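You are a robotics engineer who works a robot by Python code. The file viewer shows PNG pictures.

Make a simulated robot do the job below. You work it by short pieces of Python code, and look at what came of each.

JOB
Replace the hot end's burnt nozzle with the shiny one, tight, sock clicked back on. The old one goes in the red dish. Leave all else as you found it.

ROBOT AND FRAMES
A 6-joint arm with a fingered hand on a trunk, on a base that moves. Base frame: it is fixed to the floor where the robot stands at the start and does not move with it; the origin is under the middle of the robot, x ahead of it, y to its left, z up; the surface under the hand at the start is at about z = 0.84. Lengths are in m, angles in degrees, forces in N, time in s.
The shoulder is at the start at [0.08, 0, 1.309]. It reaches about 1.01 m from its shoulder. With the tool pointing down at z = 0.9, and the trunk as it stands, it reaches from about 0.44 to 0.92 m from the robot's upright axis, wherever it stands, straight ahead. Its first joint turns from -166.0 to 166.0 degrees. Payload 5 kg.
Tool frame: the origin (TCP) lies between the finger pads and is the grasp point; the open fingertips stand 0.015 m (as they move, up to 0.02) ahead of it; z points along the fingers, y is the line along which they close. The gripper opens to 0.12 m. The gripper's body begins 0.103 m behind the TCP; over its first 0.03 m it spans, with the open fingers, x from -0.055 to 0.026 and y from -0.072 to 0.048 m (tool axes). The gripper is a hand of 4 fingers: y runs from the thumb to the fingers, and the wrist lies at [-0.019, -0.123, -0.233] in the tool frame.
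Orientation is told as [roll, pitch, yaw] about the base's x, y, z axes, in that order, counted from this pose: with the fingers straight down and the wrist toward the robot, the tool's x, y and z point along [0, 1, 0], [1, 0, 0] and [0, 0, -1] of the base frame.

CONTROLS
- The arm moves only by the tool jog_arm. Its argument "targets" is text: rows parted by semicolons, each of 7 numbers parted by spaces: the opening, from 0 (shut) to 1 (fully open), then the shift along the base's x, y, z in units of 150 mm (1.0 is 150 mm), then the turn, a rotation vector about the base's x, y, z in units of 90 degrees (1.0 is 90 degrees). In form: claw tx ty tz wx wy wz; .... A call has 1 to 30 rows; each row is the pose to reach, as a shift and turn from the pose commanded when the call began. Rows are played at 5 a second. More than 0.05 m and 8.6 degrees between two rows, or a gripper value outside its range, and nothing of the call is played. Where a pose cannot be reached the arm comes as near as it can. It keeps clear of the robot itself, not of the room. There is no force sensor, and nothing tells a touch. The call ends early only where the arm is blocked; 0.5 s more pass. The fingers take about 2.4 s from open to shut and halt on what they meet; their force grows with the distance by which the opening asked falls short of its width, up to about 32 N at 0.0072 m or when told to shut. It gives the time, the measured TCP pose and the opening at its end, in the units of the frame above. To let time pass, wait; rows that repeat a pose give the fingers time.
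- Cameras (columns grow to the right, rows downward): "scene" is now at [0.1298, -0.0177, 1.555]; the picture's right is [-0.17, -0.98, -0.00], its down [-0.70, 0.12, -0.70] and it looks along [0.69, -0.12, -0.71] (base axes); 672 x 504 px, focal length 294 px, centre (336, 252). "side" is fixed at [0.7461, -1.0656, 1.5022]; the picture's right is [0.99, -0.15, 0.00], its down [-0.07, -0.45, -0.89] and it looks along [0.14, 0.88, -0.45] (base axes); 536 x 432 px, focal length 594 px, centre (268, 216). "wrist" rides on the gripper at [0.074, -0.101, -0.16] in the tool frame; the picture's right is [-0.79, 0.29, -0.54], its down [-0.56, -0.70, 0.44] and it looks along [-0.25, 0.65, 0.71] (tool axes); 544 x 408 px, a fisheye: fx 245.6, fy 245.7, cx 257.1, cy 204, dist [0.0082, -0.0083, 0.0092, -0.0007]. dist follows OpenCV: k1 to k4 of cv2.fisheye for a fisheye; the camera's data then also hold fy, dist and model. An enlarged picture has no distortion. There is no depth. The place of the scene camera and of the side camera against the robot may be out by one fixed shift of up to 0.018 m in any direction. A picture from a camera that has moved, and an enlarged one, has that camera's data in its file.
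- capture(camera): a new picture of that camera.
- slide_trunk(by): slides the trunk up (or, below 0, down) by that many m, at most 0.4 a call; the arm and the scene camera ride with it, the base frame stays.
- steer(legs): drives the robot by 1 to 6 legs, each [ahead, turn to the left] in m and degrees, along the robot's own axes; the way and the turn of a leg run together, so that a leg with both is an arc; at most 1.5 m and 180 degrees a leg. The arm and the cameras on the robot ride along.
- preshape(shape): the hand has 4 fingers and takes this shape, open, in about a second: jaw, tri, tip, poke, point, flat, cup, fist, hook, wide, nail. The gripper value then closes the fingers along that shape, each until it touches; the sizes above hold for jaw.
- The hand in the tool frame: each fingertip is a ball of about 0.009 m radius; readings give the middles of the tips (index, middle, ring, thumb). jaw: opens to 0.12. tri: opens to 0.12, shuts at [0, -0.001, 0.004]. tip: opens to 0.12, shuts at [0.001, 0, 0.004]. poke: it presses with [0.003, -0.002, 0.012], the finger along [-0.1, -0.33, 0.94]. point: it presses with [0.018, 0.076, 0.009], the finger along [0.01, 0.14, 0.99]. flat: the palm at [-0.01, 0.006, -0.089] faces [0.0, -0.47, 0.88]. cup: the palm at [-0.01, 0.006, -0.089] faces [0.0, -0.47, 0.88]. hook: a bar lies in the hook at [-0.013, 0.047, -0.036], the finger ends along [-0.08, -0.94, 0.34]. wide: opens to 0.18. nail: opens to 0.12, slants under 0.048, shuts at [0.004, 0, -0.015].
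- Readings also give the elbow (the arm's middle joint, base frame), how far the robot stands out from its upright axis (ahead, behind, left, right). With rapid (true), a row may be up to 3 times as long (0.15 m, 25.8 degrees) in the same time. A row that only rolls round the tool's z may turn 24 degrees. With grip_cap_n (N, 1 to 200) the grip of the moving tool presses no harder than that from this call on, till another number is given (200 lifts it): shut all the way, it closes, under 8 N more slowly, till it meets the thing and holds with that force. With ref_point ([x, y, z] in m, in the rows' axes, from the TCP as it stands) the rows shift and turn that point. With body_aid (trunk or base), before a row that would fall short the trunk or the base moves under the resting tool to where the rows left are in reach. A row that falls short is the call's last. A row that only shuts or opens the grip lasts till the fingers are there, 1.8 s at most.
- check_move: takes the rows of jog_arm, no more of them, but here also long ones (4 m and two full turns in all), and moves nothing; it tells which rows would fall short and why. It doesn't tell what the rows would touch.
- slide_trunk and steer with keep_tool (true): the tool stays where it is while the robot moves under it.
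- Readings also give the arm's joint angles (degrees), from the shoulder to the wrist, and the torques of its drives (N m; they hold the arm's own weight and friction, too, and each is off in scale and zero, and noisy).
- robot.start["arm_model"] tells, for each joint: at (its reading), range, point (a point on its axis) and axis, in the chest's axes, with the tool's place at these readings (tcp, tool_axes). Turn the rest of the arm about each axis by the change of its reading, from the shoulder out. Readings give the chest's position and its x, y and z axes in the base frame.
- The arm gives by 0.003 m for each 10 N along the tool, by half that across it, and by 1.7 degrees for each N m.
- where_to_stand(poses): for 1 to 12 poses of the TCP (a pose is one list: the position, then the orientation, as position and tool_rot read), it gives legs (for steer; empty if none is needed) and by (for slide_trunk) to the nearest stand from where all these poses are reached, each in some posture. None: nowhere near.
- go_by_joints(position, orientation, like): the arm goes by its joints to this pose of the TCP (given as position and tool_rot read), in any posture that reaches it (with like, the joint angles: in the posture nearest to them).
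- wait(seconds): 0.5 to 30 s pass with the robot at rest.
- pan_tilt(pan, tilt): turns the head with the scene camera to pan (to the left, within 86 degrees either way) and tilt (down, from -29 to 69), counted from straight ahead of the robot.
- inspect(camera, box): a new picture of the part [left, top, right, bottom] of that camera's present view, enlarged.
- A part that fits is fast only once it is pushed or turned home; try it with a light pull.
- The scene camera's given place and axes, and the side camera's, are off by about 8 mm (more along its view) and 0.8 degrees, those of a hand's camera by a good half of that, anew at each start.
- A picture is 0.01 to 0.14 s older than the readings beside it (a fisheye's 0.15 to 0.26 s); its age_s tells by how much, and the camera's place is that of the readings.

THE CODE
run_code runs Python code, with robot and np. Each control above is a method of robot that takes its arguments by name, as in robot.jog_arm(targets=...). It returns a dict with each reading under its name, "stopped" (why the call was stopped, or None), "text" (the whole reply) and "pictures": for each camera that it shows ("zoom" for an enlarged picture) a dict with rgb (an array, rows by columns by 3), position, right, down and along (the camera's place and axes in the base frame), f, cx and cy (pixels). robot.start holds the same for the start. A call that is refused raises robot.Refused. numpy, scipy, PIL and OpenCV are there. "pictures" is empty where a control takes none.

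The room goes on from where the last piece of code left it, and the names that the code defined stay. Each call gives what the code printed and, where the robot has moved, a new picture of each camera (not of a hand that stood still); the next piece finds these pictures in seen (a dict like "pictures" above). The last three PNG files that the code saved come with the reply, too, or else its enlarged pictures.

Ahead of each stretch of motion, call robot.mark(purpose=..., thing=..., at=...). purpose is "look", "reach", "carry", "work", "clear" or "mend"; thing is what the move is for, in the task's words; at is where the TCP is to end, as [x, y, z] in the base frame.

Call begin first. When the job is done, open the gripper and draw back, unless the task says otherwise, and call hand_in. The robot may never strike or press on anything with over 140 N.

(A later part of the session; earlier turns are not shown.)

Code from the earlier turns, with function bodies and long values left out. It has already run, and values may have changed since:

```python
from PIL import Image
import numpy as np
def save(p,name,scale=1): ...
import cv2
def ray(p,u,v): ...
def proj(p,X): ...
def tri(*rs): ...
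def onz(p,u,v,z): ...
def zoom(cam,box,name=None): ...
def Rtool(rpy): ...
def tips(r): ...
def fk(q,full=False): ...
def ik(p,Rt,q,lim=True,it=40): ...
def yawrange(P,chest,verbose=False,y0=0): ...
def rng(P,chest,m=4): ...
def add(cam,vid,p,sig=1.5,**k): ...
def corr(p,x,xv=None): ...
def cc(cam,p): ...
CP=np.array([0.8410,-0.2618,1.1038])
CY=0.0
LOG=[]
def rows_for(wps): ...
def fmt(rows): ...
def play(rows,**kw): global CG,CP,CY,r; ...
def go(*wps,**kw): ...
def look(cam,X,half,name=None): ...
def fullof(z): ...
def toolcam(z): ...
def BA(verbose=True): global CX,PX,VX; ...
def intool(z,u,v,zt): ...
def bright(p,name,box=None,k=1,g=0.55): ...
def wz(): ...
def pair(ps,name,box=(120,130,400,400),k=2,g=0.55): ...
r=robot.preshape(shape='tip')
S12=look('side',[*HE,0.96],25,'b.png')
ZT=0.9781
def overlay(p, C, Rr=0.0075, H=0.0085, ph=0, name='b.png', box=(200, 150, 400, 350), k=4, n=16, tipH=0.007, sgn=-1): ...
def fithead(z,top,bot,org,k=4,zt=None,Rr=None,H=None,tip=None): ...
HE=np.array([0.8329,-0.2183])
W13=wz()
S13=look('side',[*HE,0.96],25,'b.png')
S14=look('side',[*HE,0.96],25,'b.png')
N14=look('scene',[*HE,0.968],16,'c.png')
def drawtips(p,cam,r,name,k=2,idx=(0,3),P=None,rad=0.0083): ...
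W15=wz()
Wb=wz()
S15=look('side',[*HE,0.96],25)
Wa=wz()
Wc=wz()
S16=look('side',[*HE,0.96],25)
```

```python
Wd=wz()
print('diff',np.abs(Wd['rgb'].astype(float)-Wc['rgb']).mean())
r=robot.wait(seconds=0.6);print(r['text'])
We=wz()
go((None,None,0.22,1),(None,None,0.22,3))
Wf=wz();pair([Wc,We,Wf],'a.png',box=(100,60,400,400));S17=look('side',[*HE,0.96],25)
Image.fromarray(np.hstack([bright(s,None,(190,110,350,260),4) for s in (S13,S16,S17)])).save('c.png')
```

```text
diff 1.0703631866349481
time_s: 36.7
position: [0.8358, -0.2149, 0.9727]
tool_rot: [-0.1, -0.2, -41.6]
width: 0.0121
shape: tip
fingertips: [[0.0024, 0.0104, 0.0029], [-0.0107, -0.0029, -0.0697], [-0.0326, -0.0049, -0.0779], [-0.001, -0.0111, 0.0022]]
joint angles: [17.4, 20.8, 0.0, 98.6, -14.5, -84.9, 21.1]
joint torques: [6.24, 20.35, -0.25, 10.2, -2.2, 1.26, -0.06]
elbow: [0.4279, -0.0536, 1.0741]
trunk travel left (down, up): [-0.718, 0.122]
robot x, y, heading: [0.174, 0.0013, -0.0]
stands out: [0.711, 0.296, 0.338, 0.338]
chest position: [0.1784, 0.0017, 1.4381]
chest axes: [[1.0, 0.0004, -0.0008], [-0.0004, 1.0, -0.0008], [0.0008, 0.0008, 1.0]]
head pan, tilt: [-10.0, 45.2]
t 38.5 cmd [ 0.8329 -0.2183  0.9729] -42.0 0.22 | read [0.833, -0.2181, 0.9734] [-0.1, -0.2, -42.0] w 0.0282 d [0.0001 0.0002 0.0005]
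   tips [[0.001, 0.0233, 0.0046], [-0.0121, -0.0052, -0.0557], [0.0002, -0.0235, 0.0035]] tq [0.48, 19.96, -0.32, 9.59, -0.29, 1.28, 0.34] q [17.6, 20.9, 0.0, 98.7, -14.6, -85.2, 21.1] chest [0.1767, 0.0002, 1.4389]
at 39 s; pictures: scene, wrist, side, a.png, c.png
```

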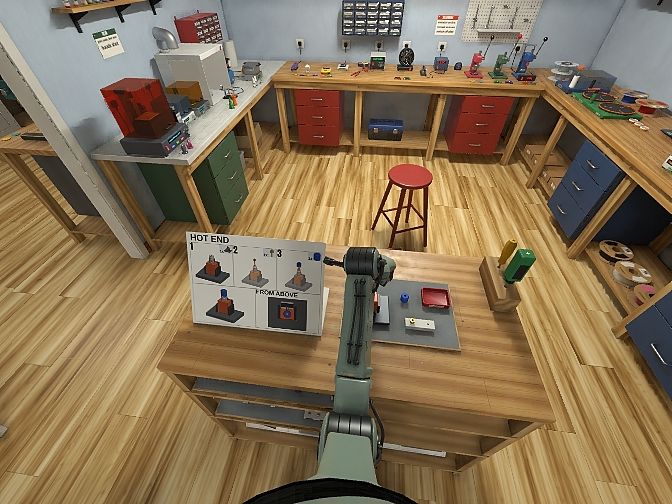

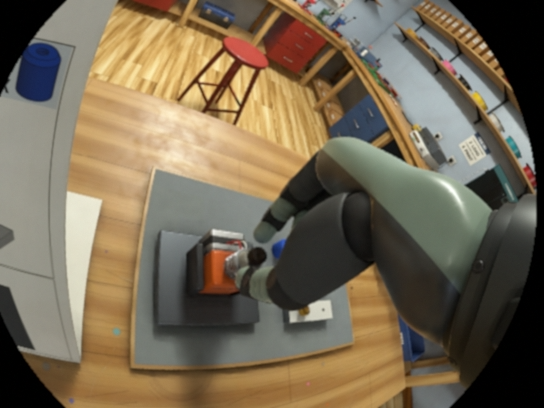

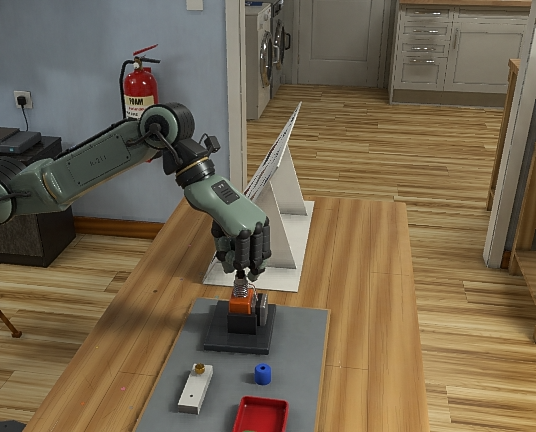

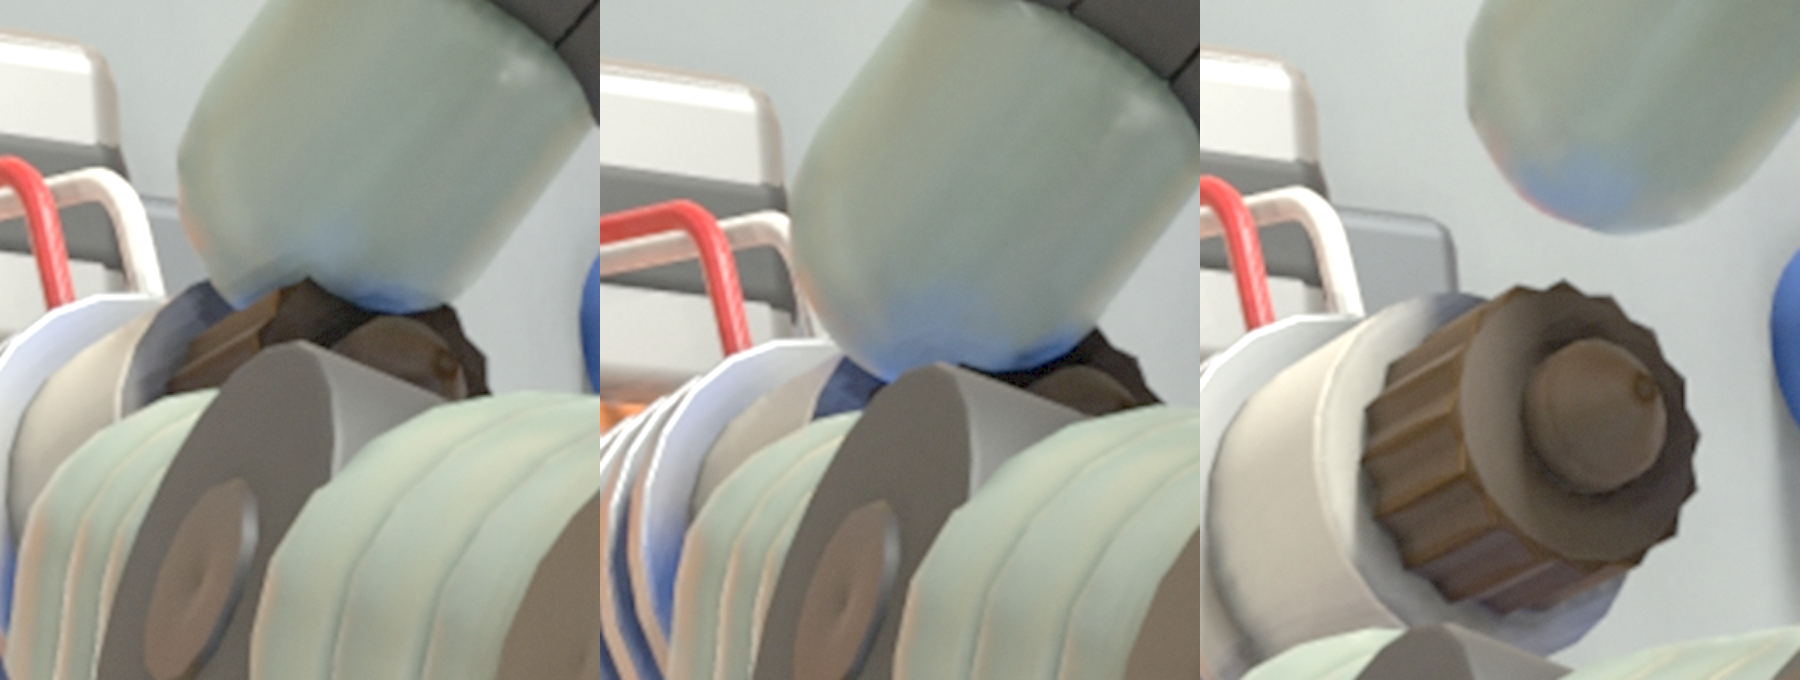

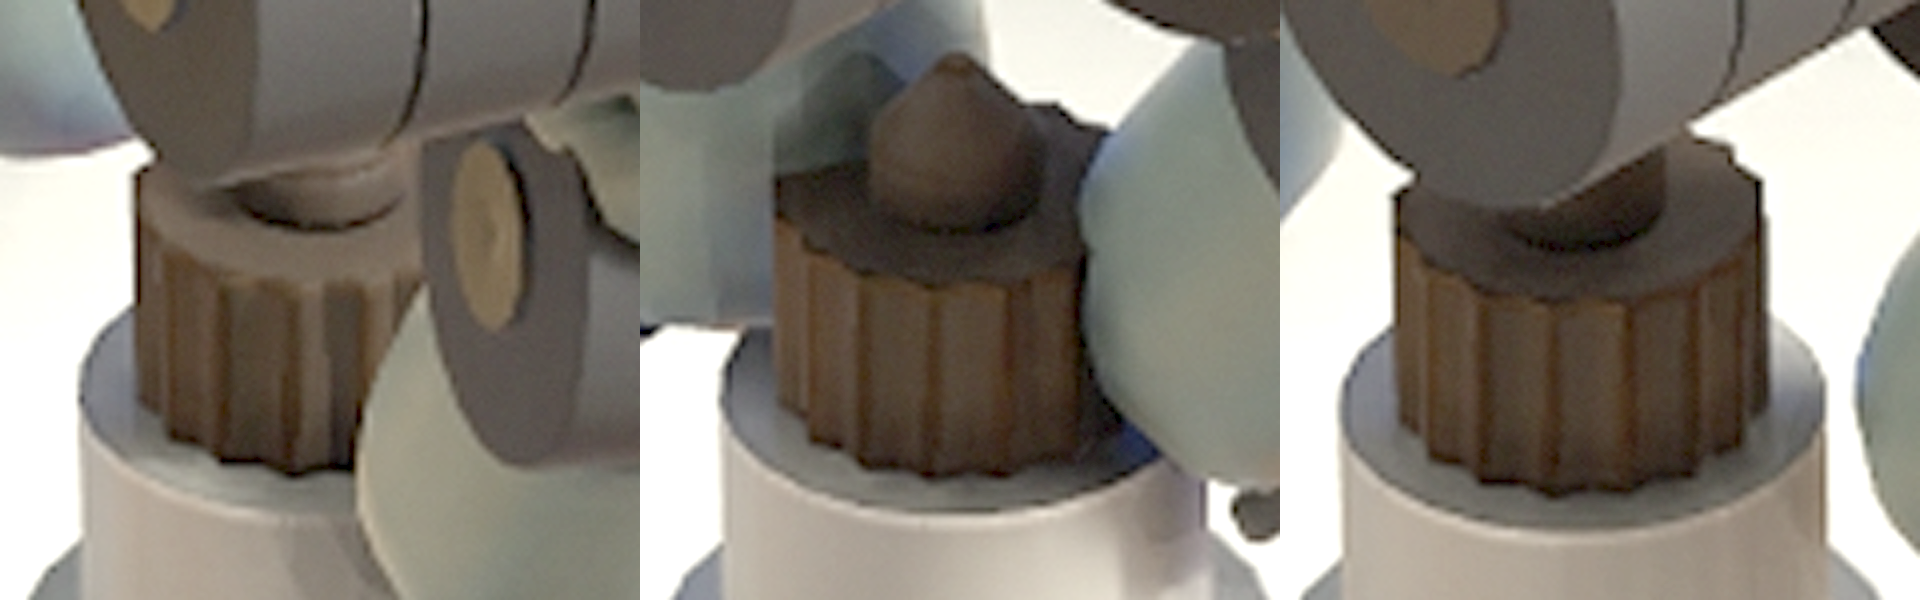

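```python
t=intool(Wf,322.3,253.3,0.9729-ZT);print('tool',t,CP+Rtool([0,0,CY])@t)
t=intool(W15,314.8,244.8,0.9729-ZT);print('tool W15',t,CP+Rtool([0,0,-68])@t)
t=intool(W13,296.8,248.3,0.9742-ZT);print('tool W13',t,np.array([*HE,0.9742])+Rtool([0,0,-70])@t)
pc=cc('wrist',toolcam(Wf))
print('index',onz(pc,(1622-1200+200)/2,(78+120)/2,0.0045),onz(pc,618/2,197/2,0.0045))
print('shift side',onz(cc('side',S13),190+(322)/4,110+410/4,0.963)-onz(cc('side',S17),190+(1583-1280)/4,110+428/4,0.963))
print(robot.check_move(targets='0.2 0 0 0 0 0 %.4f; 0.2 0 0 0 0 0 %.4f'%(60/90,137/90))['text'])
```

```text
tool [-0.001  -0.0004 -0.0052] [ 0.8319 -0.2188  0.9781]
tool W15 [ 0.     -0.0001 -0.0052] [ 0.8329 -0.2182  0.9781]
tool W13 [ 0.0011 -0.0007 -0.0039] [ 0.8337 -0.2173  0.9781]
index [0.0015 0.0216 0.0045] [0.0017 0.0215 0.0045]
shift side [0.0009 0.0012 0.    ]
every row is in reach
fingertips at the last pose, as now bent (base frame): [[0.831, -0.195, 0.968], [0.846, -0.222, 1.029], [0.867, -0.223, 1.039], [0.836, -0.241, 0.97]]
at 39 s; pictures: scene, wrist, side
```

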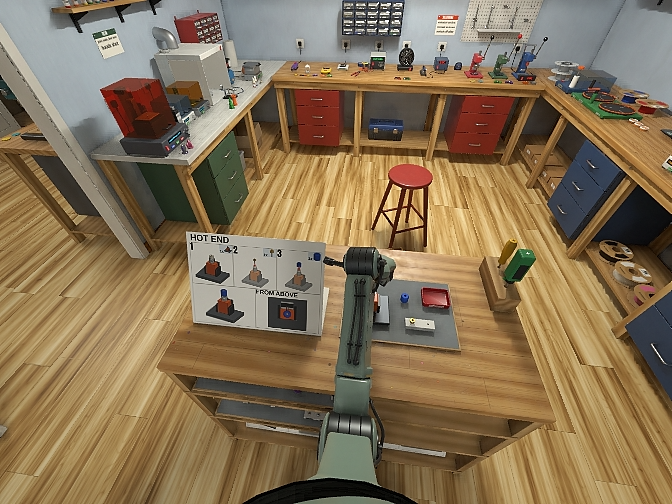

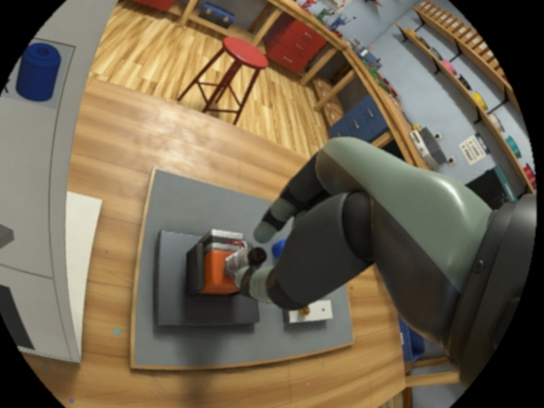

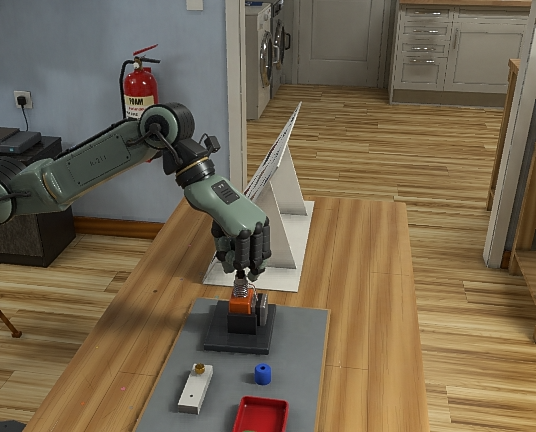

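```python
HE=np.array([0.8320,-0.2191]); OFF=np.array([0.001,0,0])
def at(yaw,z,ax=None,off=None):
    ax=HE if ax is None else ax; off=OFF if off is None else off
    return np.array([ax[0],ax[1],z])-Rtool([0,0,yaw])@off
def turn_rows(y0,y1,n,z0,z1,g): return [(g,at(y0+(y1-y0)*i/n,z0+(z1-z0)*i/n),y0+(y1-y0)*i/n) for i in range(1,n+1)]
go((at(-42,0.9735),None,0.17,1))
Wa=wz()
go((None,None,0.04,1),(None,None,0.04,1),grip_cap_n=24)
Wb=wz();pair([Wa,Wb],'a.png',box=(100,60,400,400));S18=look('side',[*HE,0.96],25);drawtips(S18,'side',r,'b.png')
print(proj(cc('wrist',toolcam(Wa)),OFF+[0,0,0.9735-ZT])*2-[200,120])
```

```text
t 39.2 cmd [ 0.8313 -0.2198  0.9735] -42.0 0.17 | read [0.8332, -0.2195, 0.9726] [-0.1, -0.2, -42.0] w 0.0217 d [ 0.0019  0.0003 -0.0009]
   tips [[0.0018, 0.0161, 0.0039], [-0.0109, -0.0041, -0.0565], [0.001, -0.0165, 0.0023]] tq [0.72, 19.79, -0.96, 10.28, -0.39, 1.1, 0.19] q [17.8, 20.7, 0.0, 98.9, -14.5, -85.1, 20.9] chest [0.1768, 0.0001, 1.4389]
t 40.1 cmd [ 0.8313 -0.2198  0.9735] -42.0 0.04 | read [0.8334, -0.2194, 0.9723] [-0.1, -0.2, -42.0] w 0.0188 d [ 0.0021  0.0004 -0.0012]
   tips [[0.002, 0.0148, 0.002], [-0.0112, -0.0041, -0.0674], [0.0008, -0.0141, 0.0018]] tq [0.71, 19.84, -0.06, 12.28, -0.27, 1.12, 0.23] q [17.8, 20.7, 0.0, 98.9, -14.5, -85.1, 20.9] chest [0.177, 0.0, 1.4389]
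[407.6559 362.103 ]
at 40 s; pictures: scene, wrist, side, a.png, b.png
```

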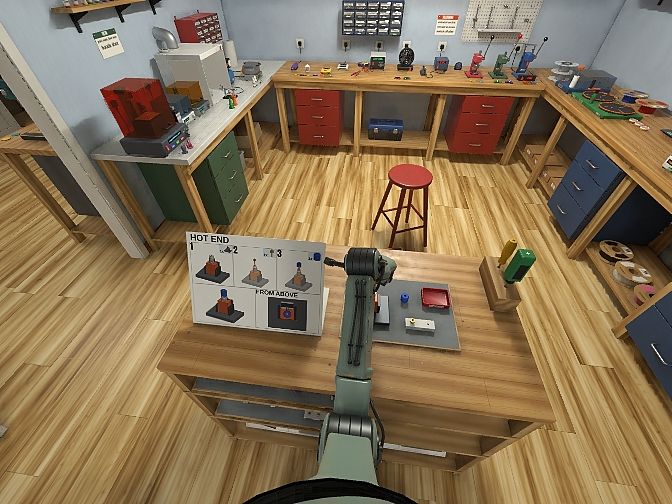

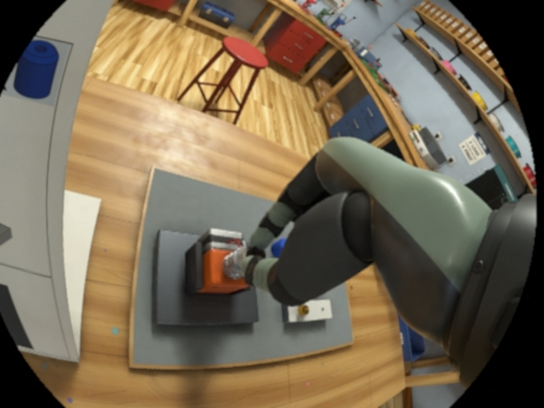

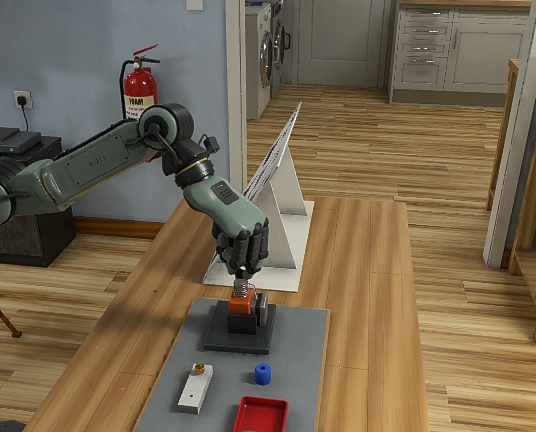

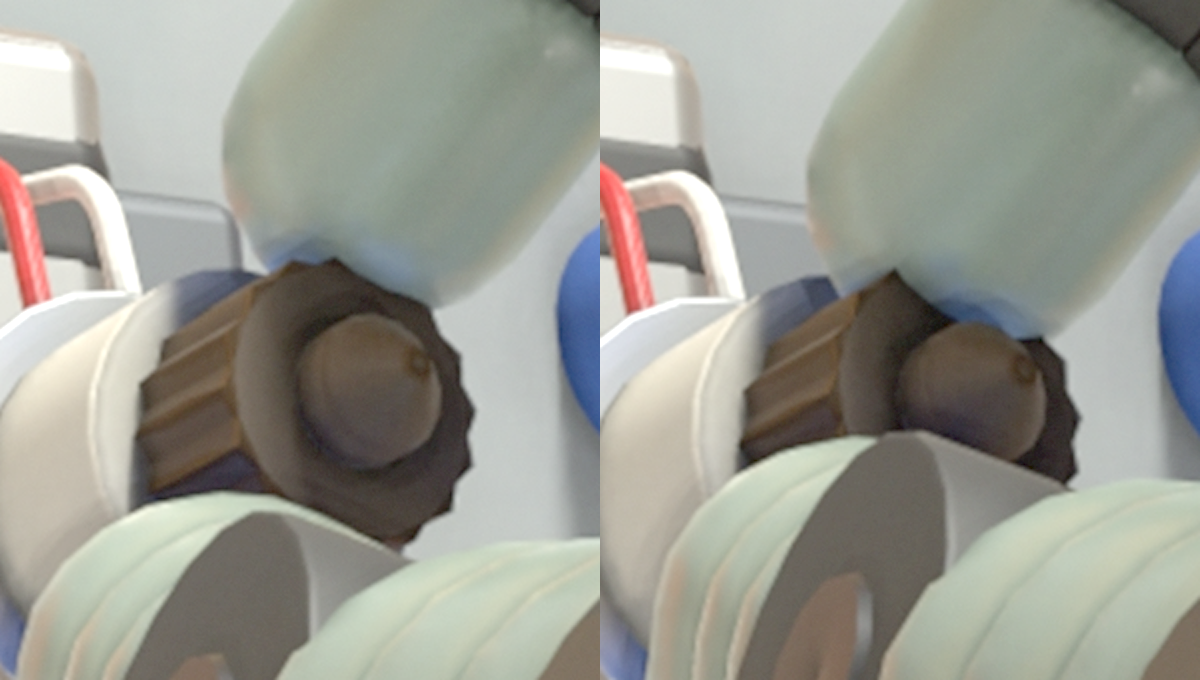

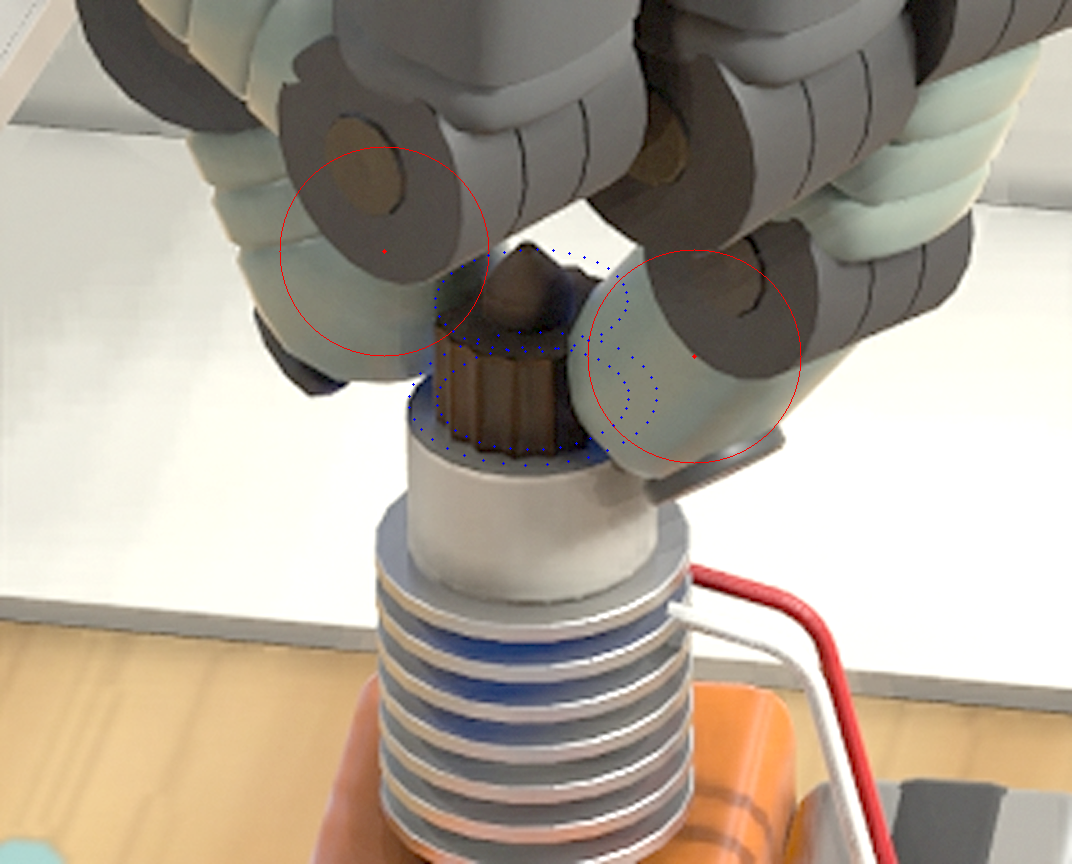

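```python
OFF=np.array([0.0014,0,0])
robot.mark(purpose='work',thing='burnt nozzle',at=list(at(5,0.9735)))
rows=turn_rows(-42,5,2,0.9735,0.9735,0.04)
try:
    play(rows)
except robot.Refused as e: print('refused',e)
Wc=wz();S19=look('side',[*HE,0.96],25);pair([Wb,Wc],'a.png',box=(100,60,400,400))
Image.fromarray(np.hstack([bright(s,None,(160,100,370,270),4) for s in (S18,S19)])).save('c.png')
```

```text
t 41.2 cmd [ 0.8321 -0.2205  0.9735] 5.0 0.04 | read [0.8328, -0.2178, 0.9727] [-0.1, -0.1, 5.2] w 0.0168 d [ 0.0007  0.0027 -0.0008]
   tips [[0.0035, 0.0111, 0.0023], [-0.0103, -0.0021, -0.0698], [0.0045, -0.0134, 0.0014]] tq [2.3, 23.74, -0.56, 11.06, 0.2, 2.13, 0.03] q [28.6, 23.9, 0.0, 93.9, 19.7, -85.8, -29.6] chest [0.1763, 0.0004, 1.4389]
at 41 s; pictures: scene, wrist, side, a.png, c.png
```

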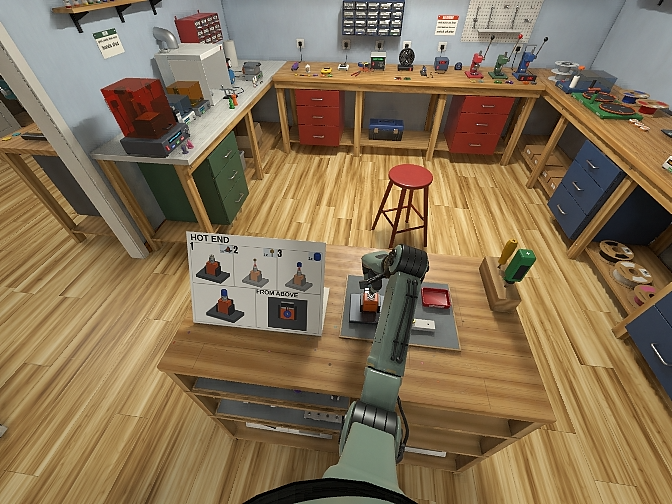

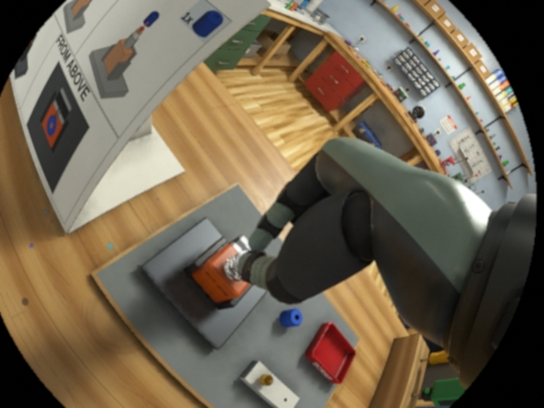

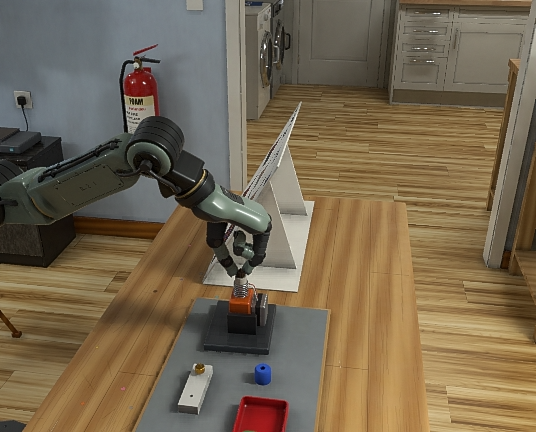

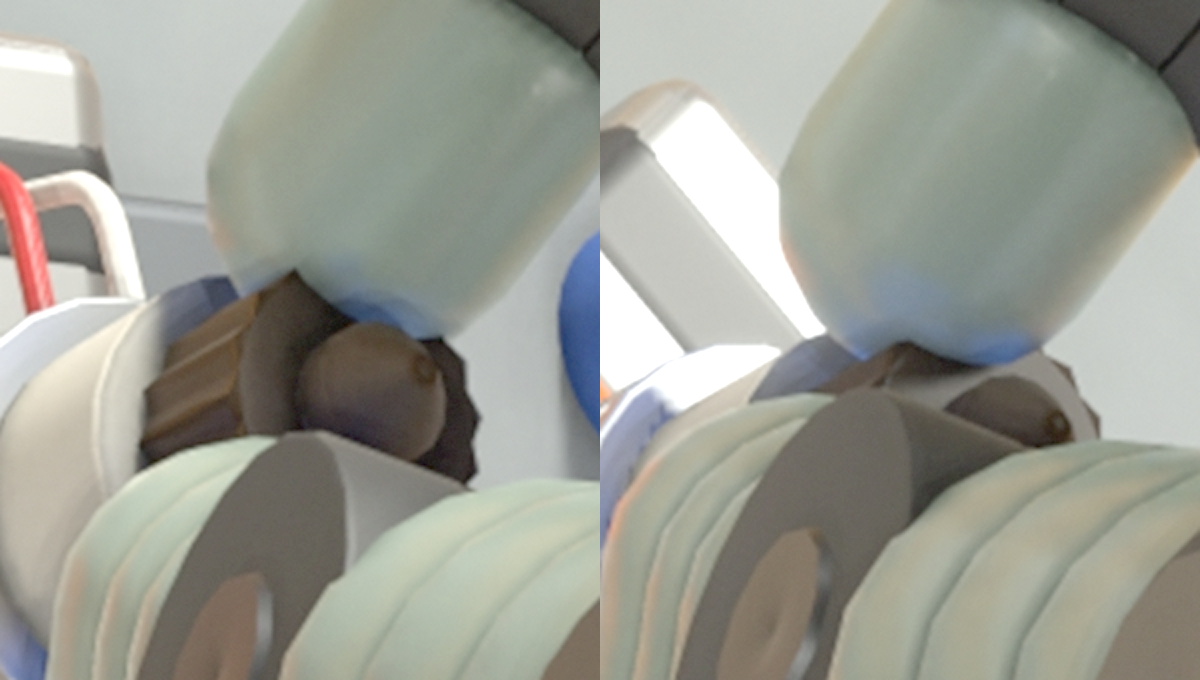

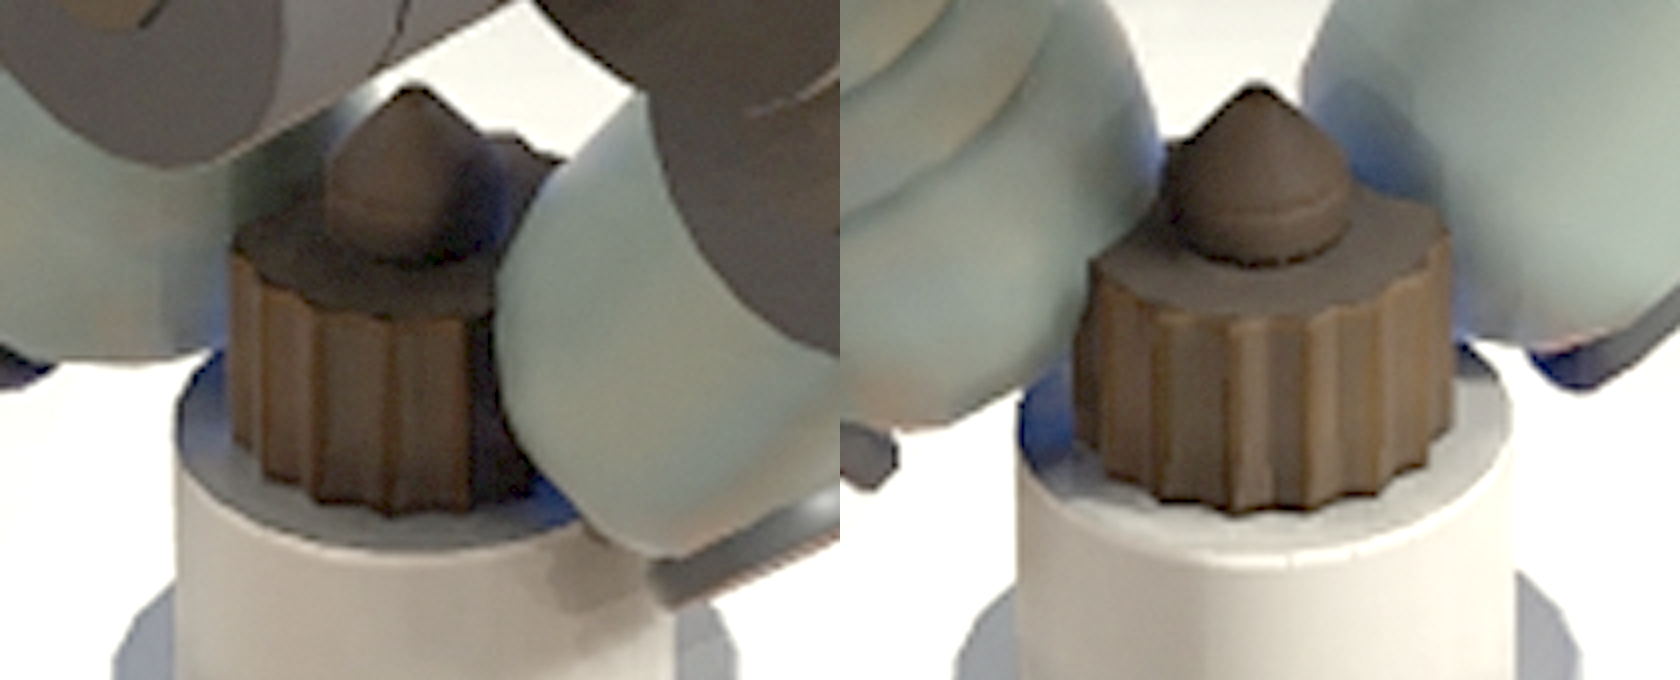

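```python
go((None,None,0.21,1),(None,None,0.21,2))
Wd=wz();S20=look('side',[*HE,0.96],25);bright(Wd,'a.png',None,2)
Image.fromarray(np.hstack([bright(s,None,(180,100,350,270),4) for s in (S12,S19,S20)])).save('c.png')
S20b=look('side',[*HE,0.985],45,'b.png')
```

```text
t 42.7 cmd [ 0.8321 -0.2205  0.9735] 5.0 0.21 | read [0.8328, -0.2201, 0.9732] [0.2, -0.2, 4.9] w 0.0257 d [ 0.0007  0.0004 -0.0003]
   tips [[0.0031, 0.0168, 0.0049], [-0.0103, -0.0021, -0.0698], [0.0048, -0.0166, 0.0011]] tq [1.28, 20.44, 0.06, 10.53, 0.72, 1.25, 0.16] q [28.8, 24.0, 0.0, 93.8, 19.6, -85.9, -29.4] chest [0.1767, 0.0, 1.4389]
at 43 s; pictures: scene, wrist, side, a.png, b.png
```

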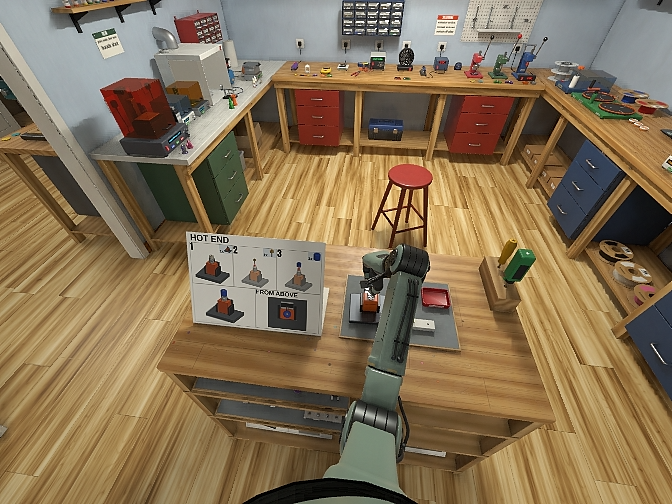

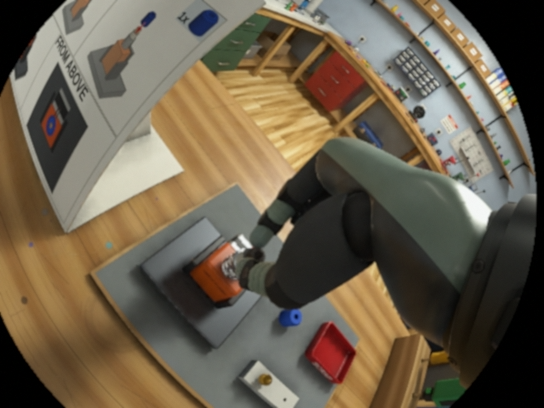

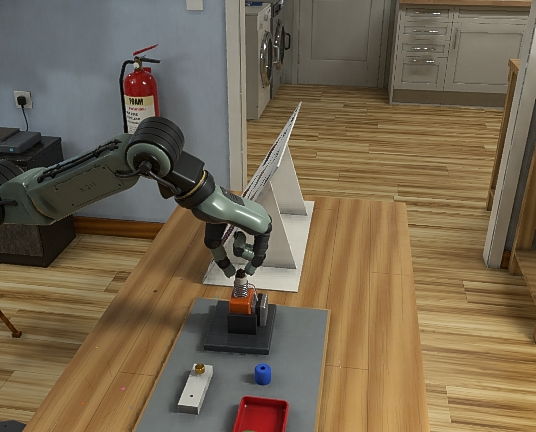

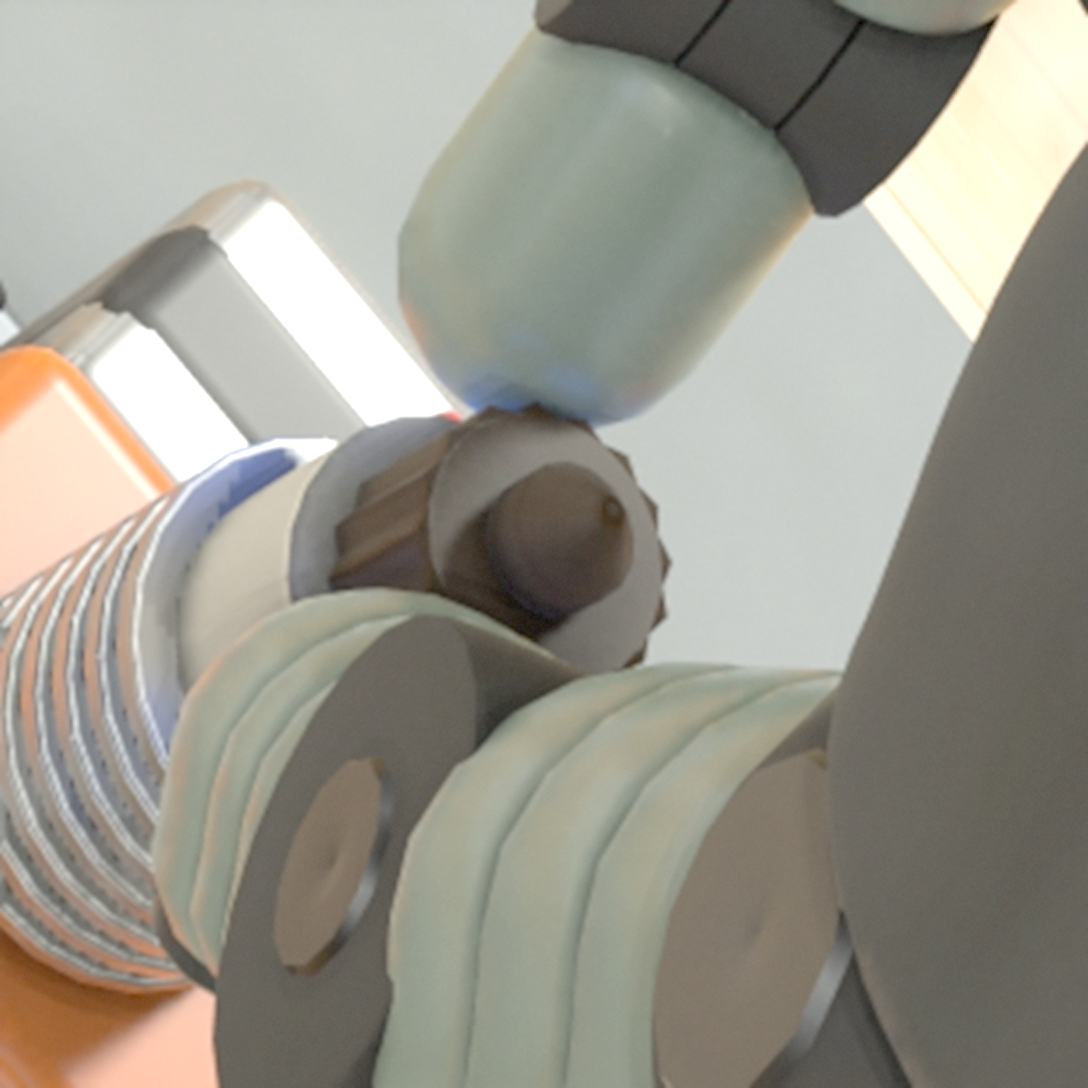

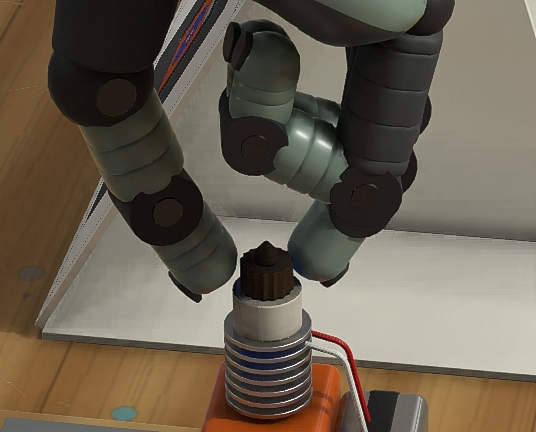

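View /workdir/runs/start0/c.png

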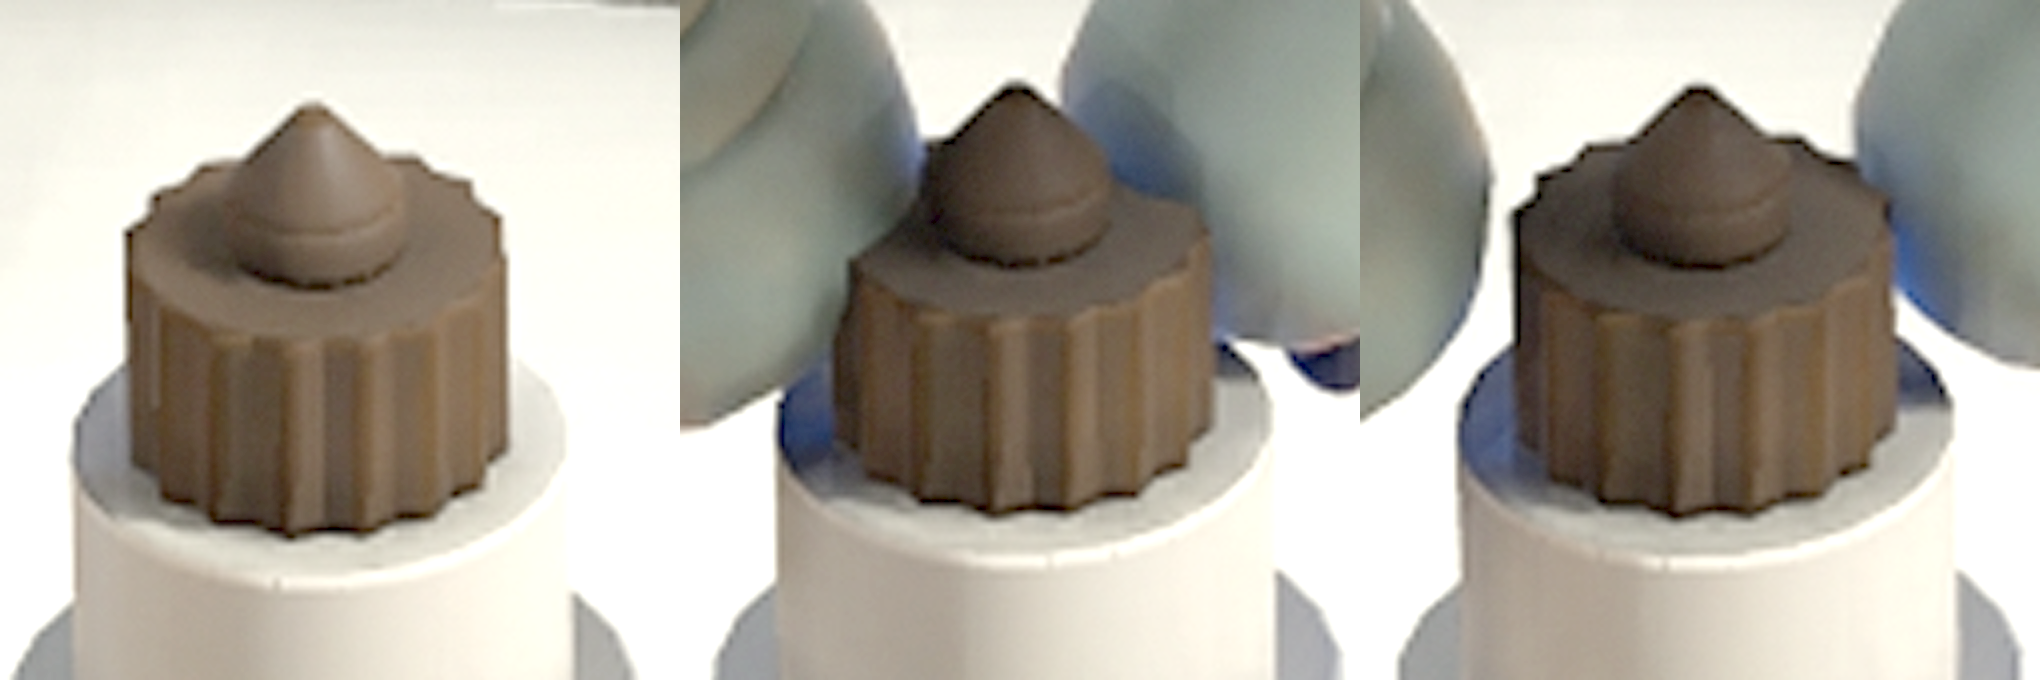

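```python
OFF=np.array([0.0026,0,0])
robot.mark(purpose='mend',thing='burnt nozzle',at=list(at(5,0.9733)))
go((at(5,0.9733),None,0.26,1),(None,None,0.26,1),(None,None,0.18,1),(None,None,0.18,1))
Wa=wz();bright(Wa,'a.png',None,2);S21=look('side',[*HE,0.96],25);drawtips(S21,'side',r,'b.png')
print(proj(cc('wrist',toolcam(Wa)),OFF+[0,0,0.9733-ZT])*2)
```

```text
t 44.6 cmd [ 0.8322 -0.2217  0.9733] 5.0 0.18 | read [0.8321, -0.2212, 0.9743] [0.2, -0.2, 4.9] w 0.0206 d [-0.0001  0.0005  0.001 ]
   tips [[0.0021, 0.0148, 0.004], [-0.0103, -0.0042, -0.0626], [0.0008, -0.0147, 0.002]] tq [0.16, 21.8, -0.65, 9.67, 0.7, 1.24, 0.16] q [28.9, 24.0, 0.0, 93.7, 19.7, -85.9, -29.5] chest [0.1765, 0.0001, 1.4389]
[584.0774 464.0155]
at 45 s; pictures: scene, wrist, side, a.png, b.png
```

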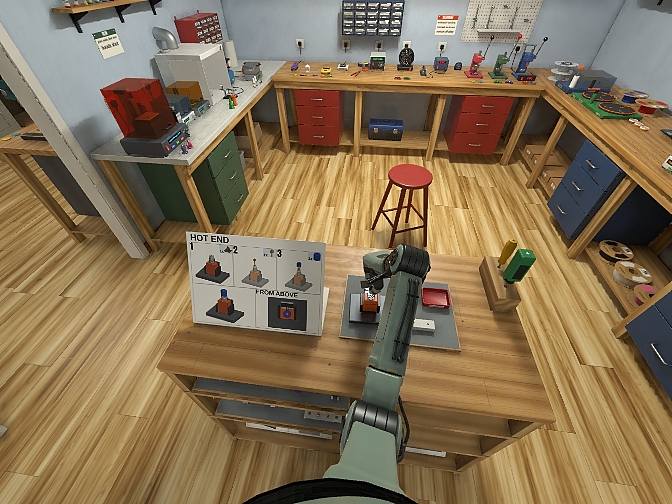

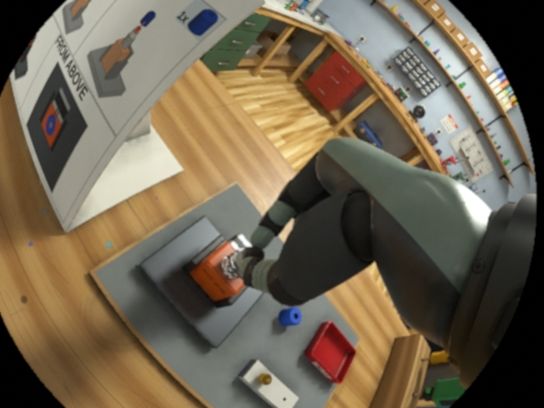

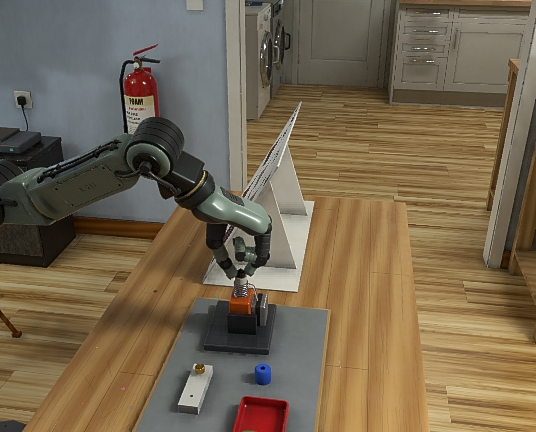

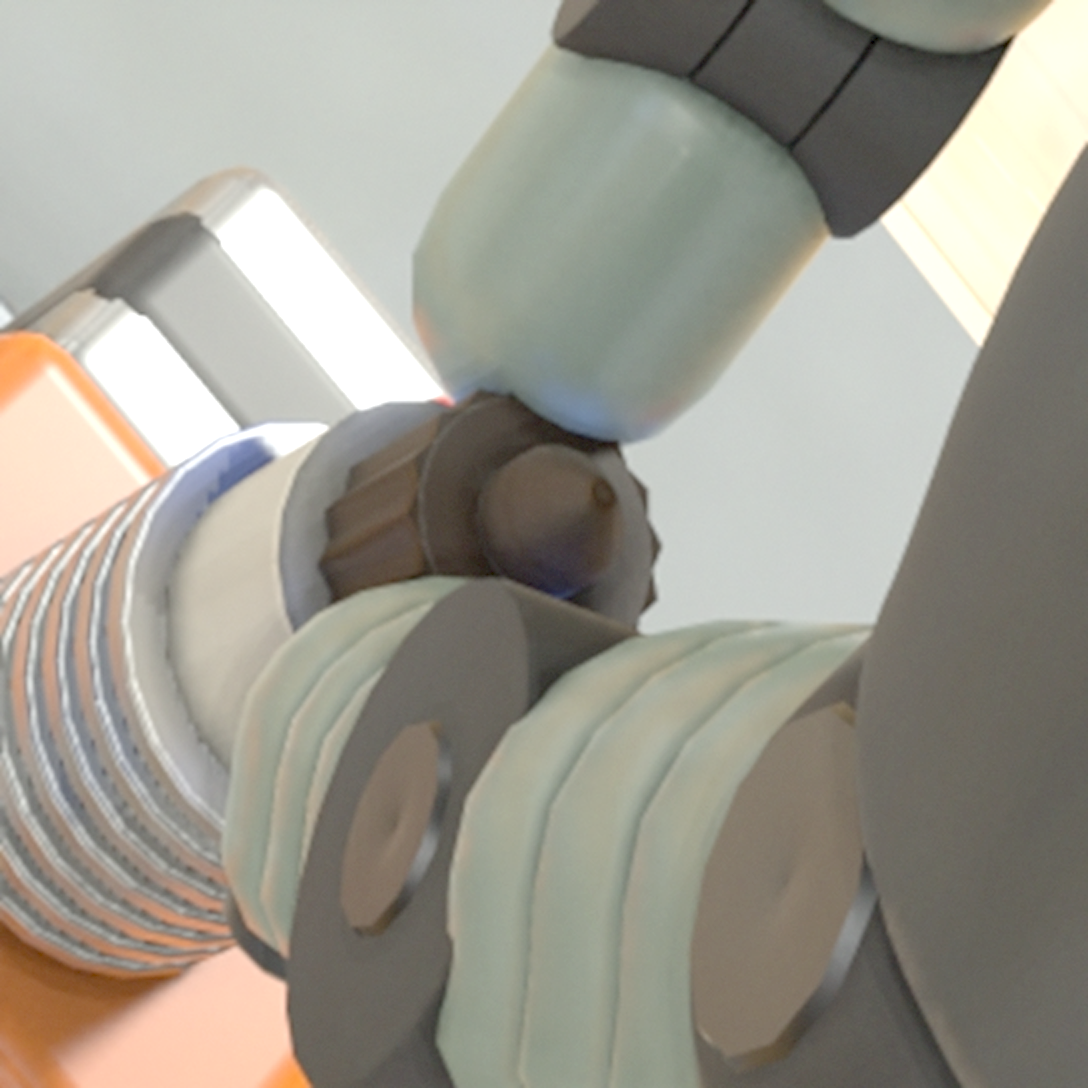

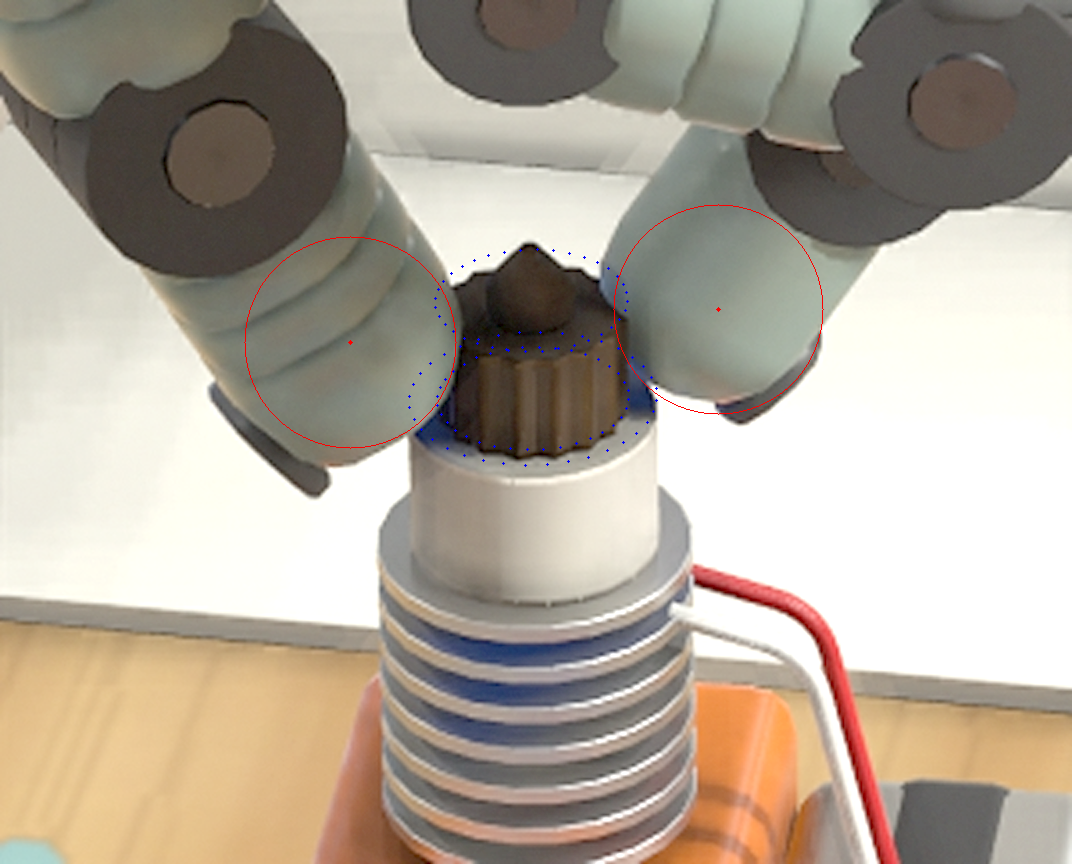

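```python
t=intool(Wa,301.3,246.3,0.9733-ZT);print('tool',t,CP+Rtool([0,0,CY])@t)
t=intool(Wd,305.3,254.8,0.9735-ZT);print('tool',t,np.array([0.8321,-0.2205,0.9735])+Rtool([0,0,CY])@t)
print('side',onz(cc('side',S21),264.5,121,ZT),onz(cc('side',S12),259,125.5,ZT))
print([ (np.round(np.array(l[3]['position'])-l[0],4),l[1]) for l in LOG[-12:]])
```

```text
tool [ 0.0012 -0.0008 -0.0048] [ 0.8313 -0.2206  0.9781]
tool [ 0.0004 -0.0012 -0.0046] [ 0.8308 -0.2202  0.9781]
side [ 0.8318 -0.2203  0.9781] [ 0.8328 -0.2186  0.9781]
[(array([ 0.0001,  0.    , -0.0001]), -70.0), (array([-0.001 , -0.001 ,  0.0013]), -58.0), (array([ 0.0008, -0.0003, -0.0008]), -68.0), (array([-0.0006, -0.0001, -0.0006]), -68.0), (array([-0.0011, -0.0005, -0.0008]), -53.0), (array([ 0.001 ,  0.0023, -0.0006]), -42.0), (array([0.0001, 0.0002, 0.0005]), -42.0), (array([ 0.0019,  0.0003, -0.0009]), -42.0), (array([ 0.0021,  0.0004, -0.0012]), -42.0), (array([ 0.0007,  0.0027, -0.0008]), 5.0), (array([ 0.0007,  0.0004, -0.0003]), 5.0), (array([-0.0001,  0.0005,  0.001 ]), 5.0)]
at 45 s; pictures: none, as the robot has not moved
```

```python
HE=np.array([0.8314,-0.2205]);OFF=np.array([0.0022,0,0])
robot.mark(purpose='work',thing='burnt nozzle',at=list(at(71,0.9733)))
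rows=[(0.04,at(5,0.9733),5)]*3+turn_rows(5,71,3,0.9733,0.9733,0.04)
play(rows,grip_cap_n=200)
Wb=wz();S22=look('side',[*HE,0.96],25);N22=look('scene',[*HE,0.968],16,'b.png')
pair([Wa,Wb],'a.png',box=(100,60,400,400));save(S22,'c.png',2)
```

```text
t 46.5 cmd [ 0.8335 -0.2212  0.9733] 71.0 0.04 | read [0.8307, -0.2201, 0.9722] [0.3, 0.1, 70.9] w 0.0117 d [-0.0028  0.0011 -0.0011]
   tips [[0.0027, 0.0076, 0.0026], [-0.0112, -0.0026, -0.07], [0.0071, -0.0039, -0.0003]] tq [0.68, 29.9, -0.37, 11.95, 1.41, 1.74, -0.03] q [31.7, 44.2, 0.0, 57.7, 37.8, -107.3, -92.6] chest [0.1746, -0.001, 1.4374]
at 47 s; pictures: scene, wrist, side, b.png, a.png, c.png
```

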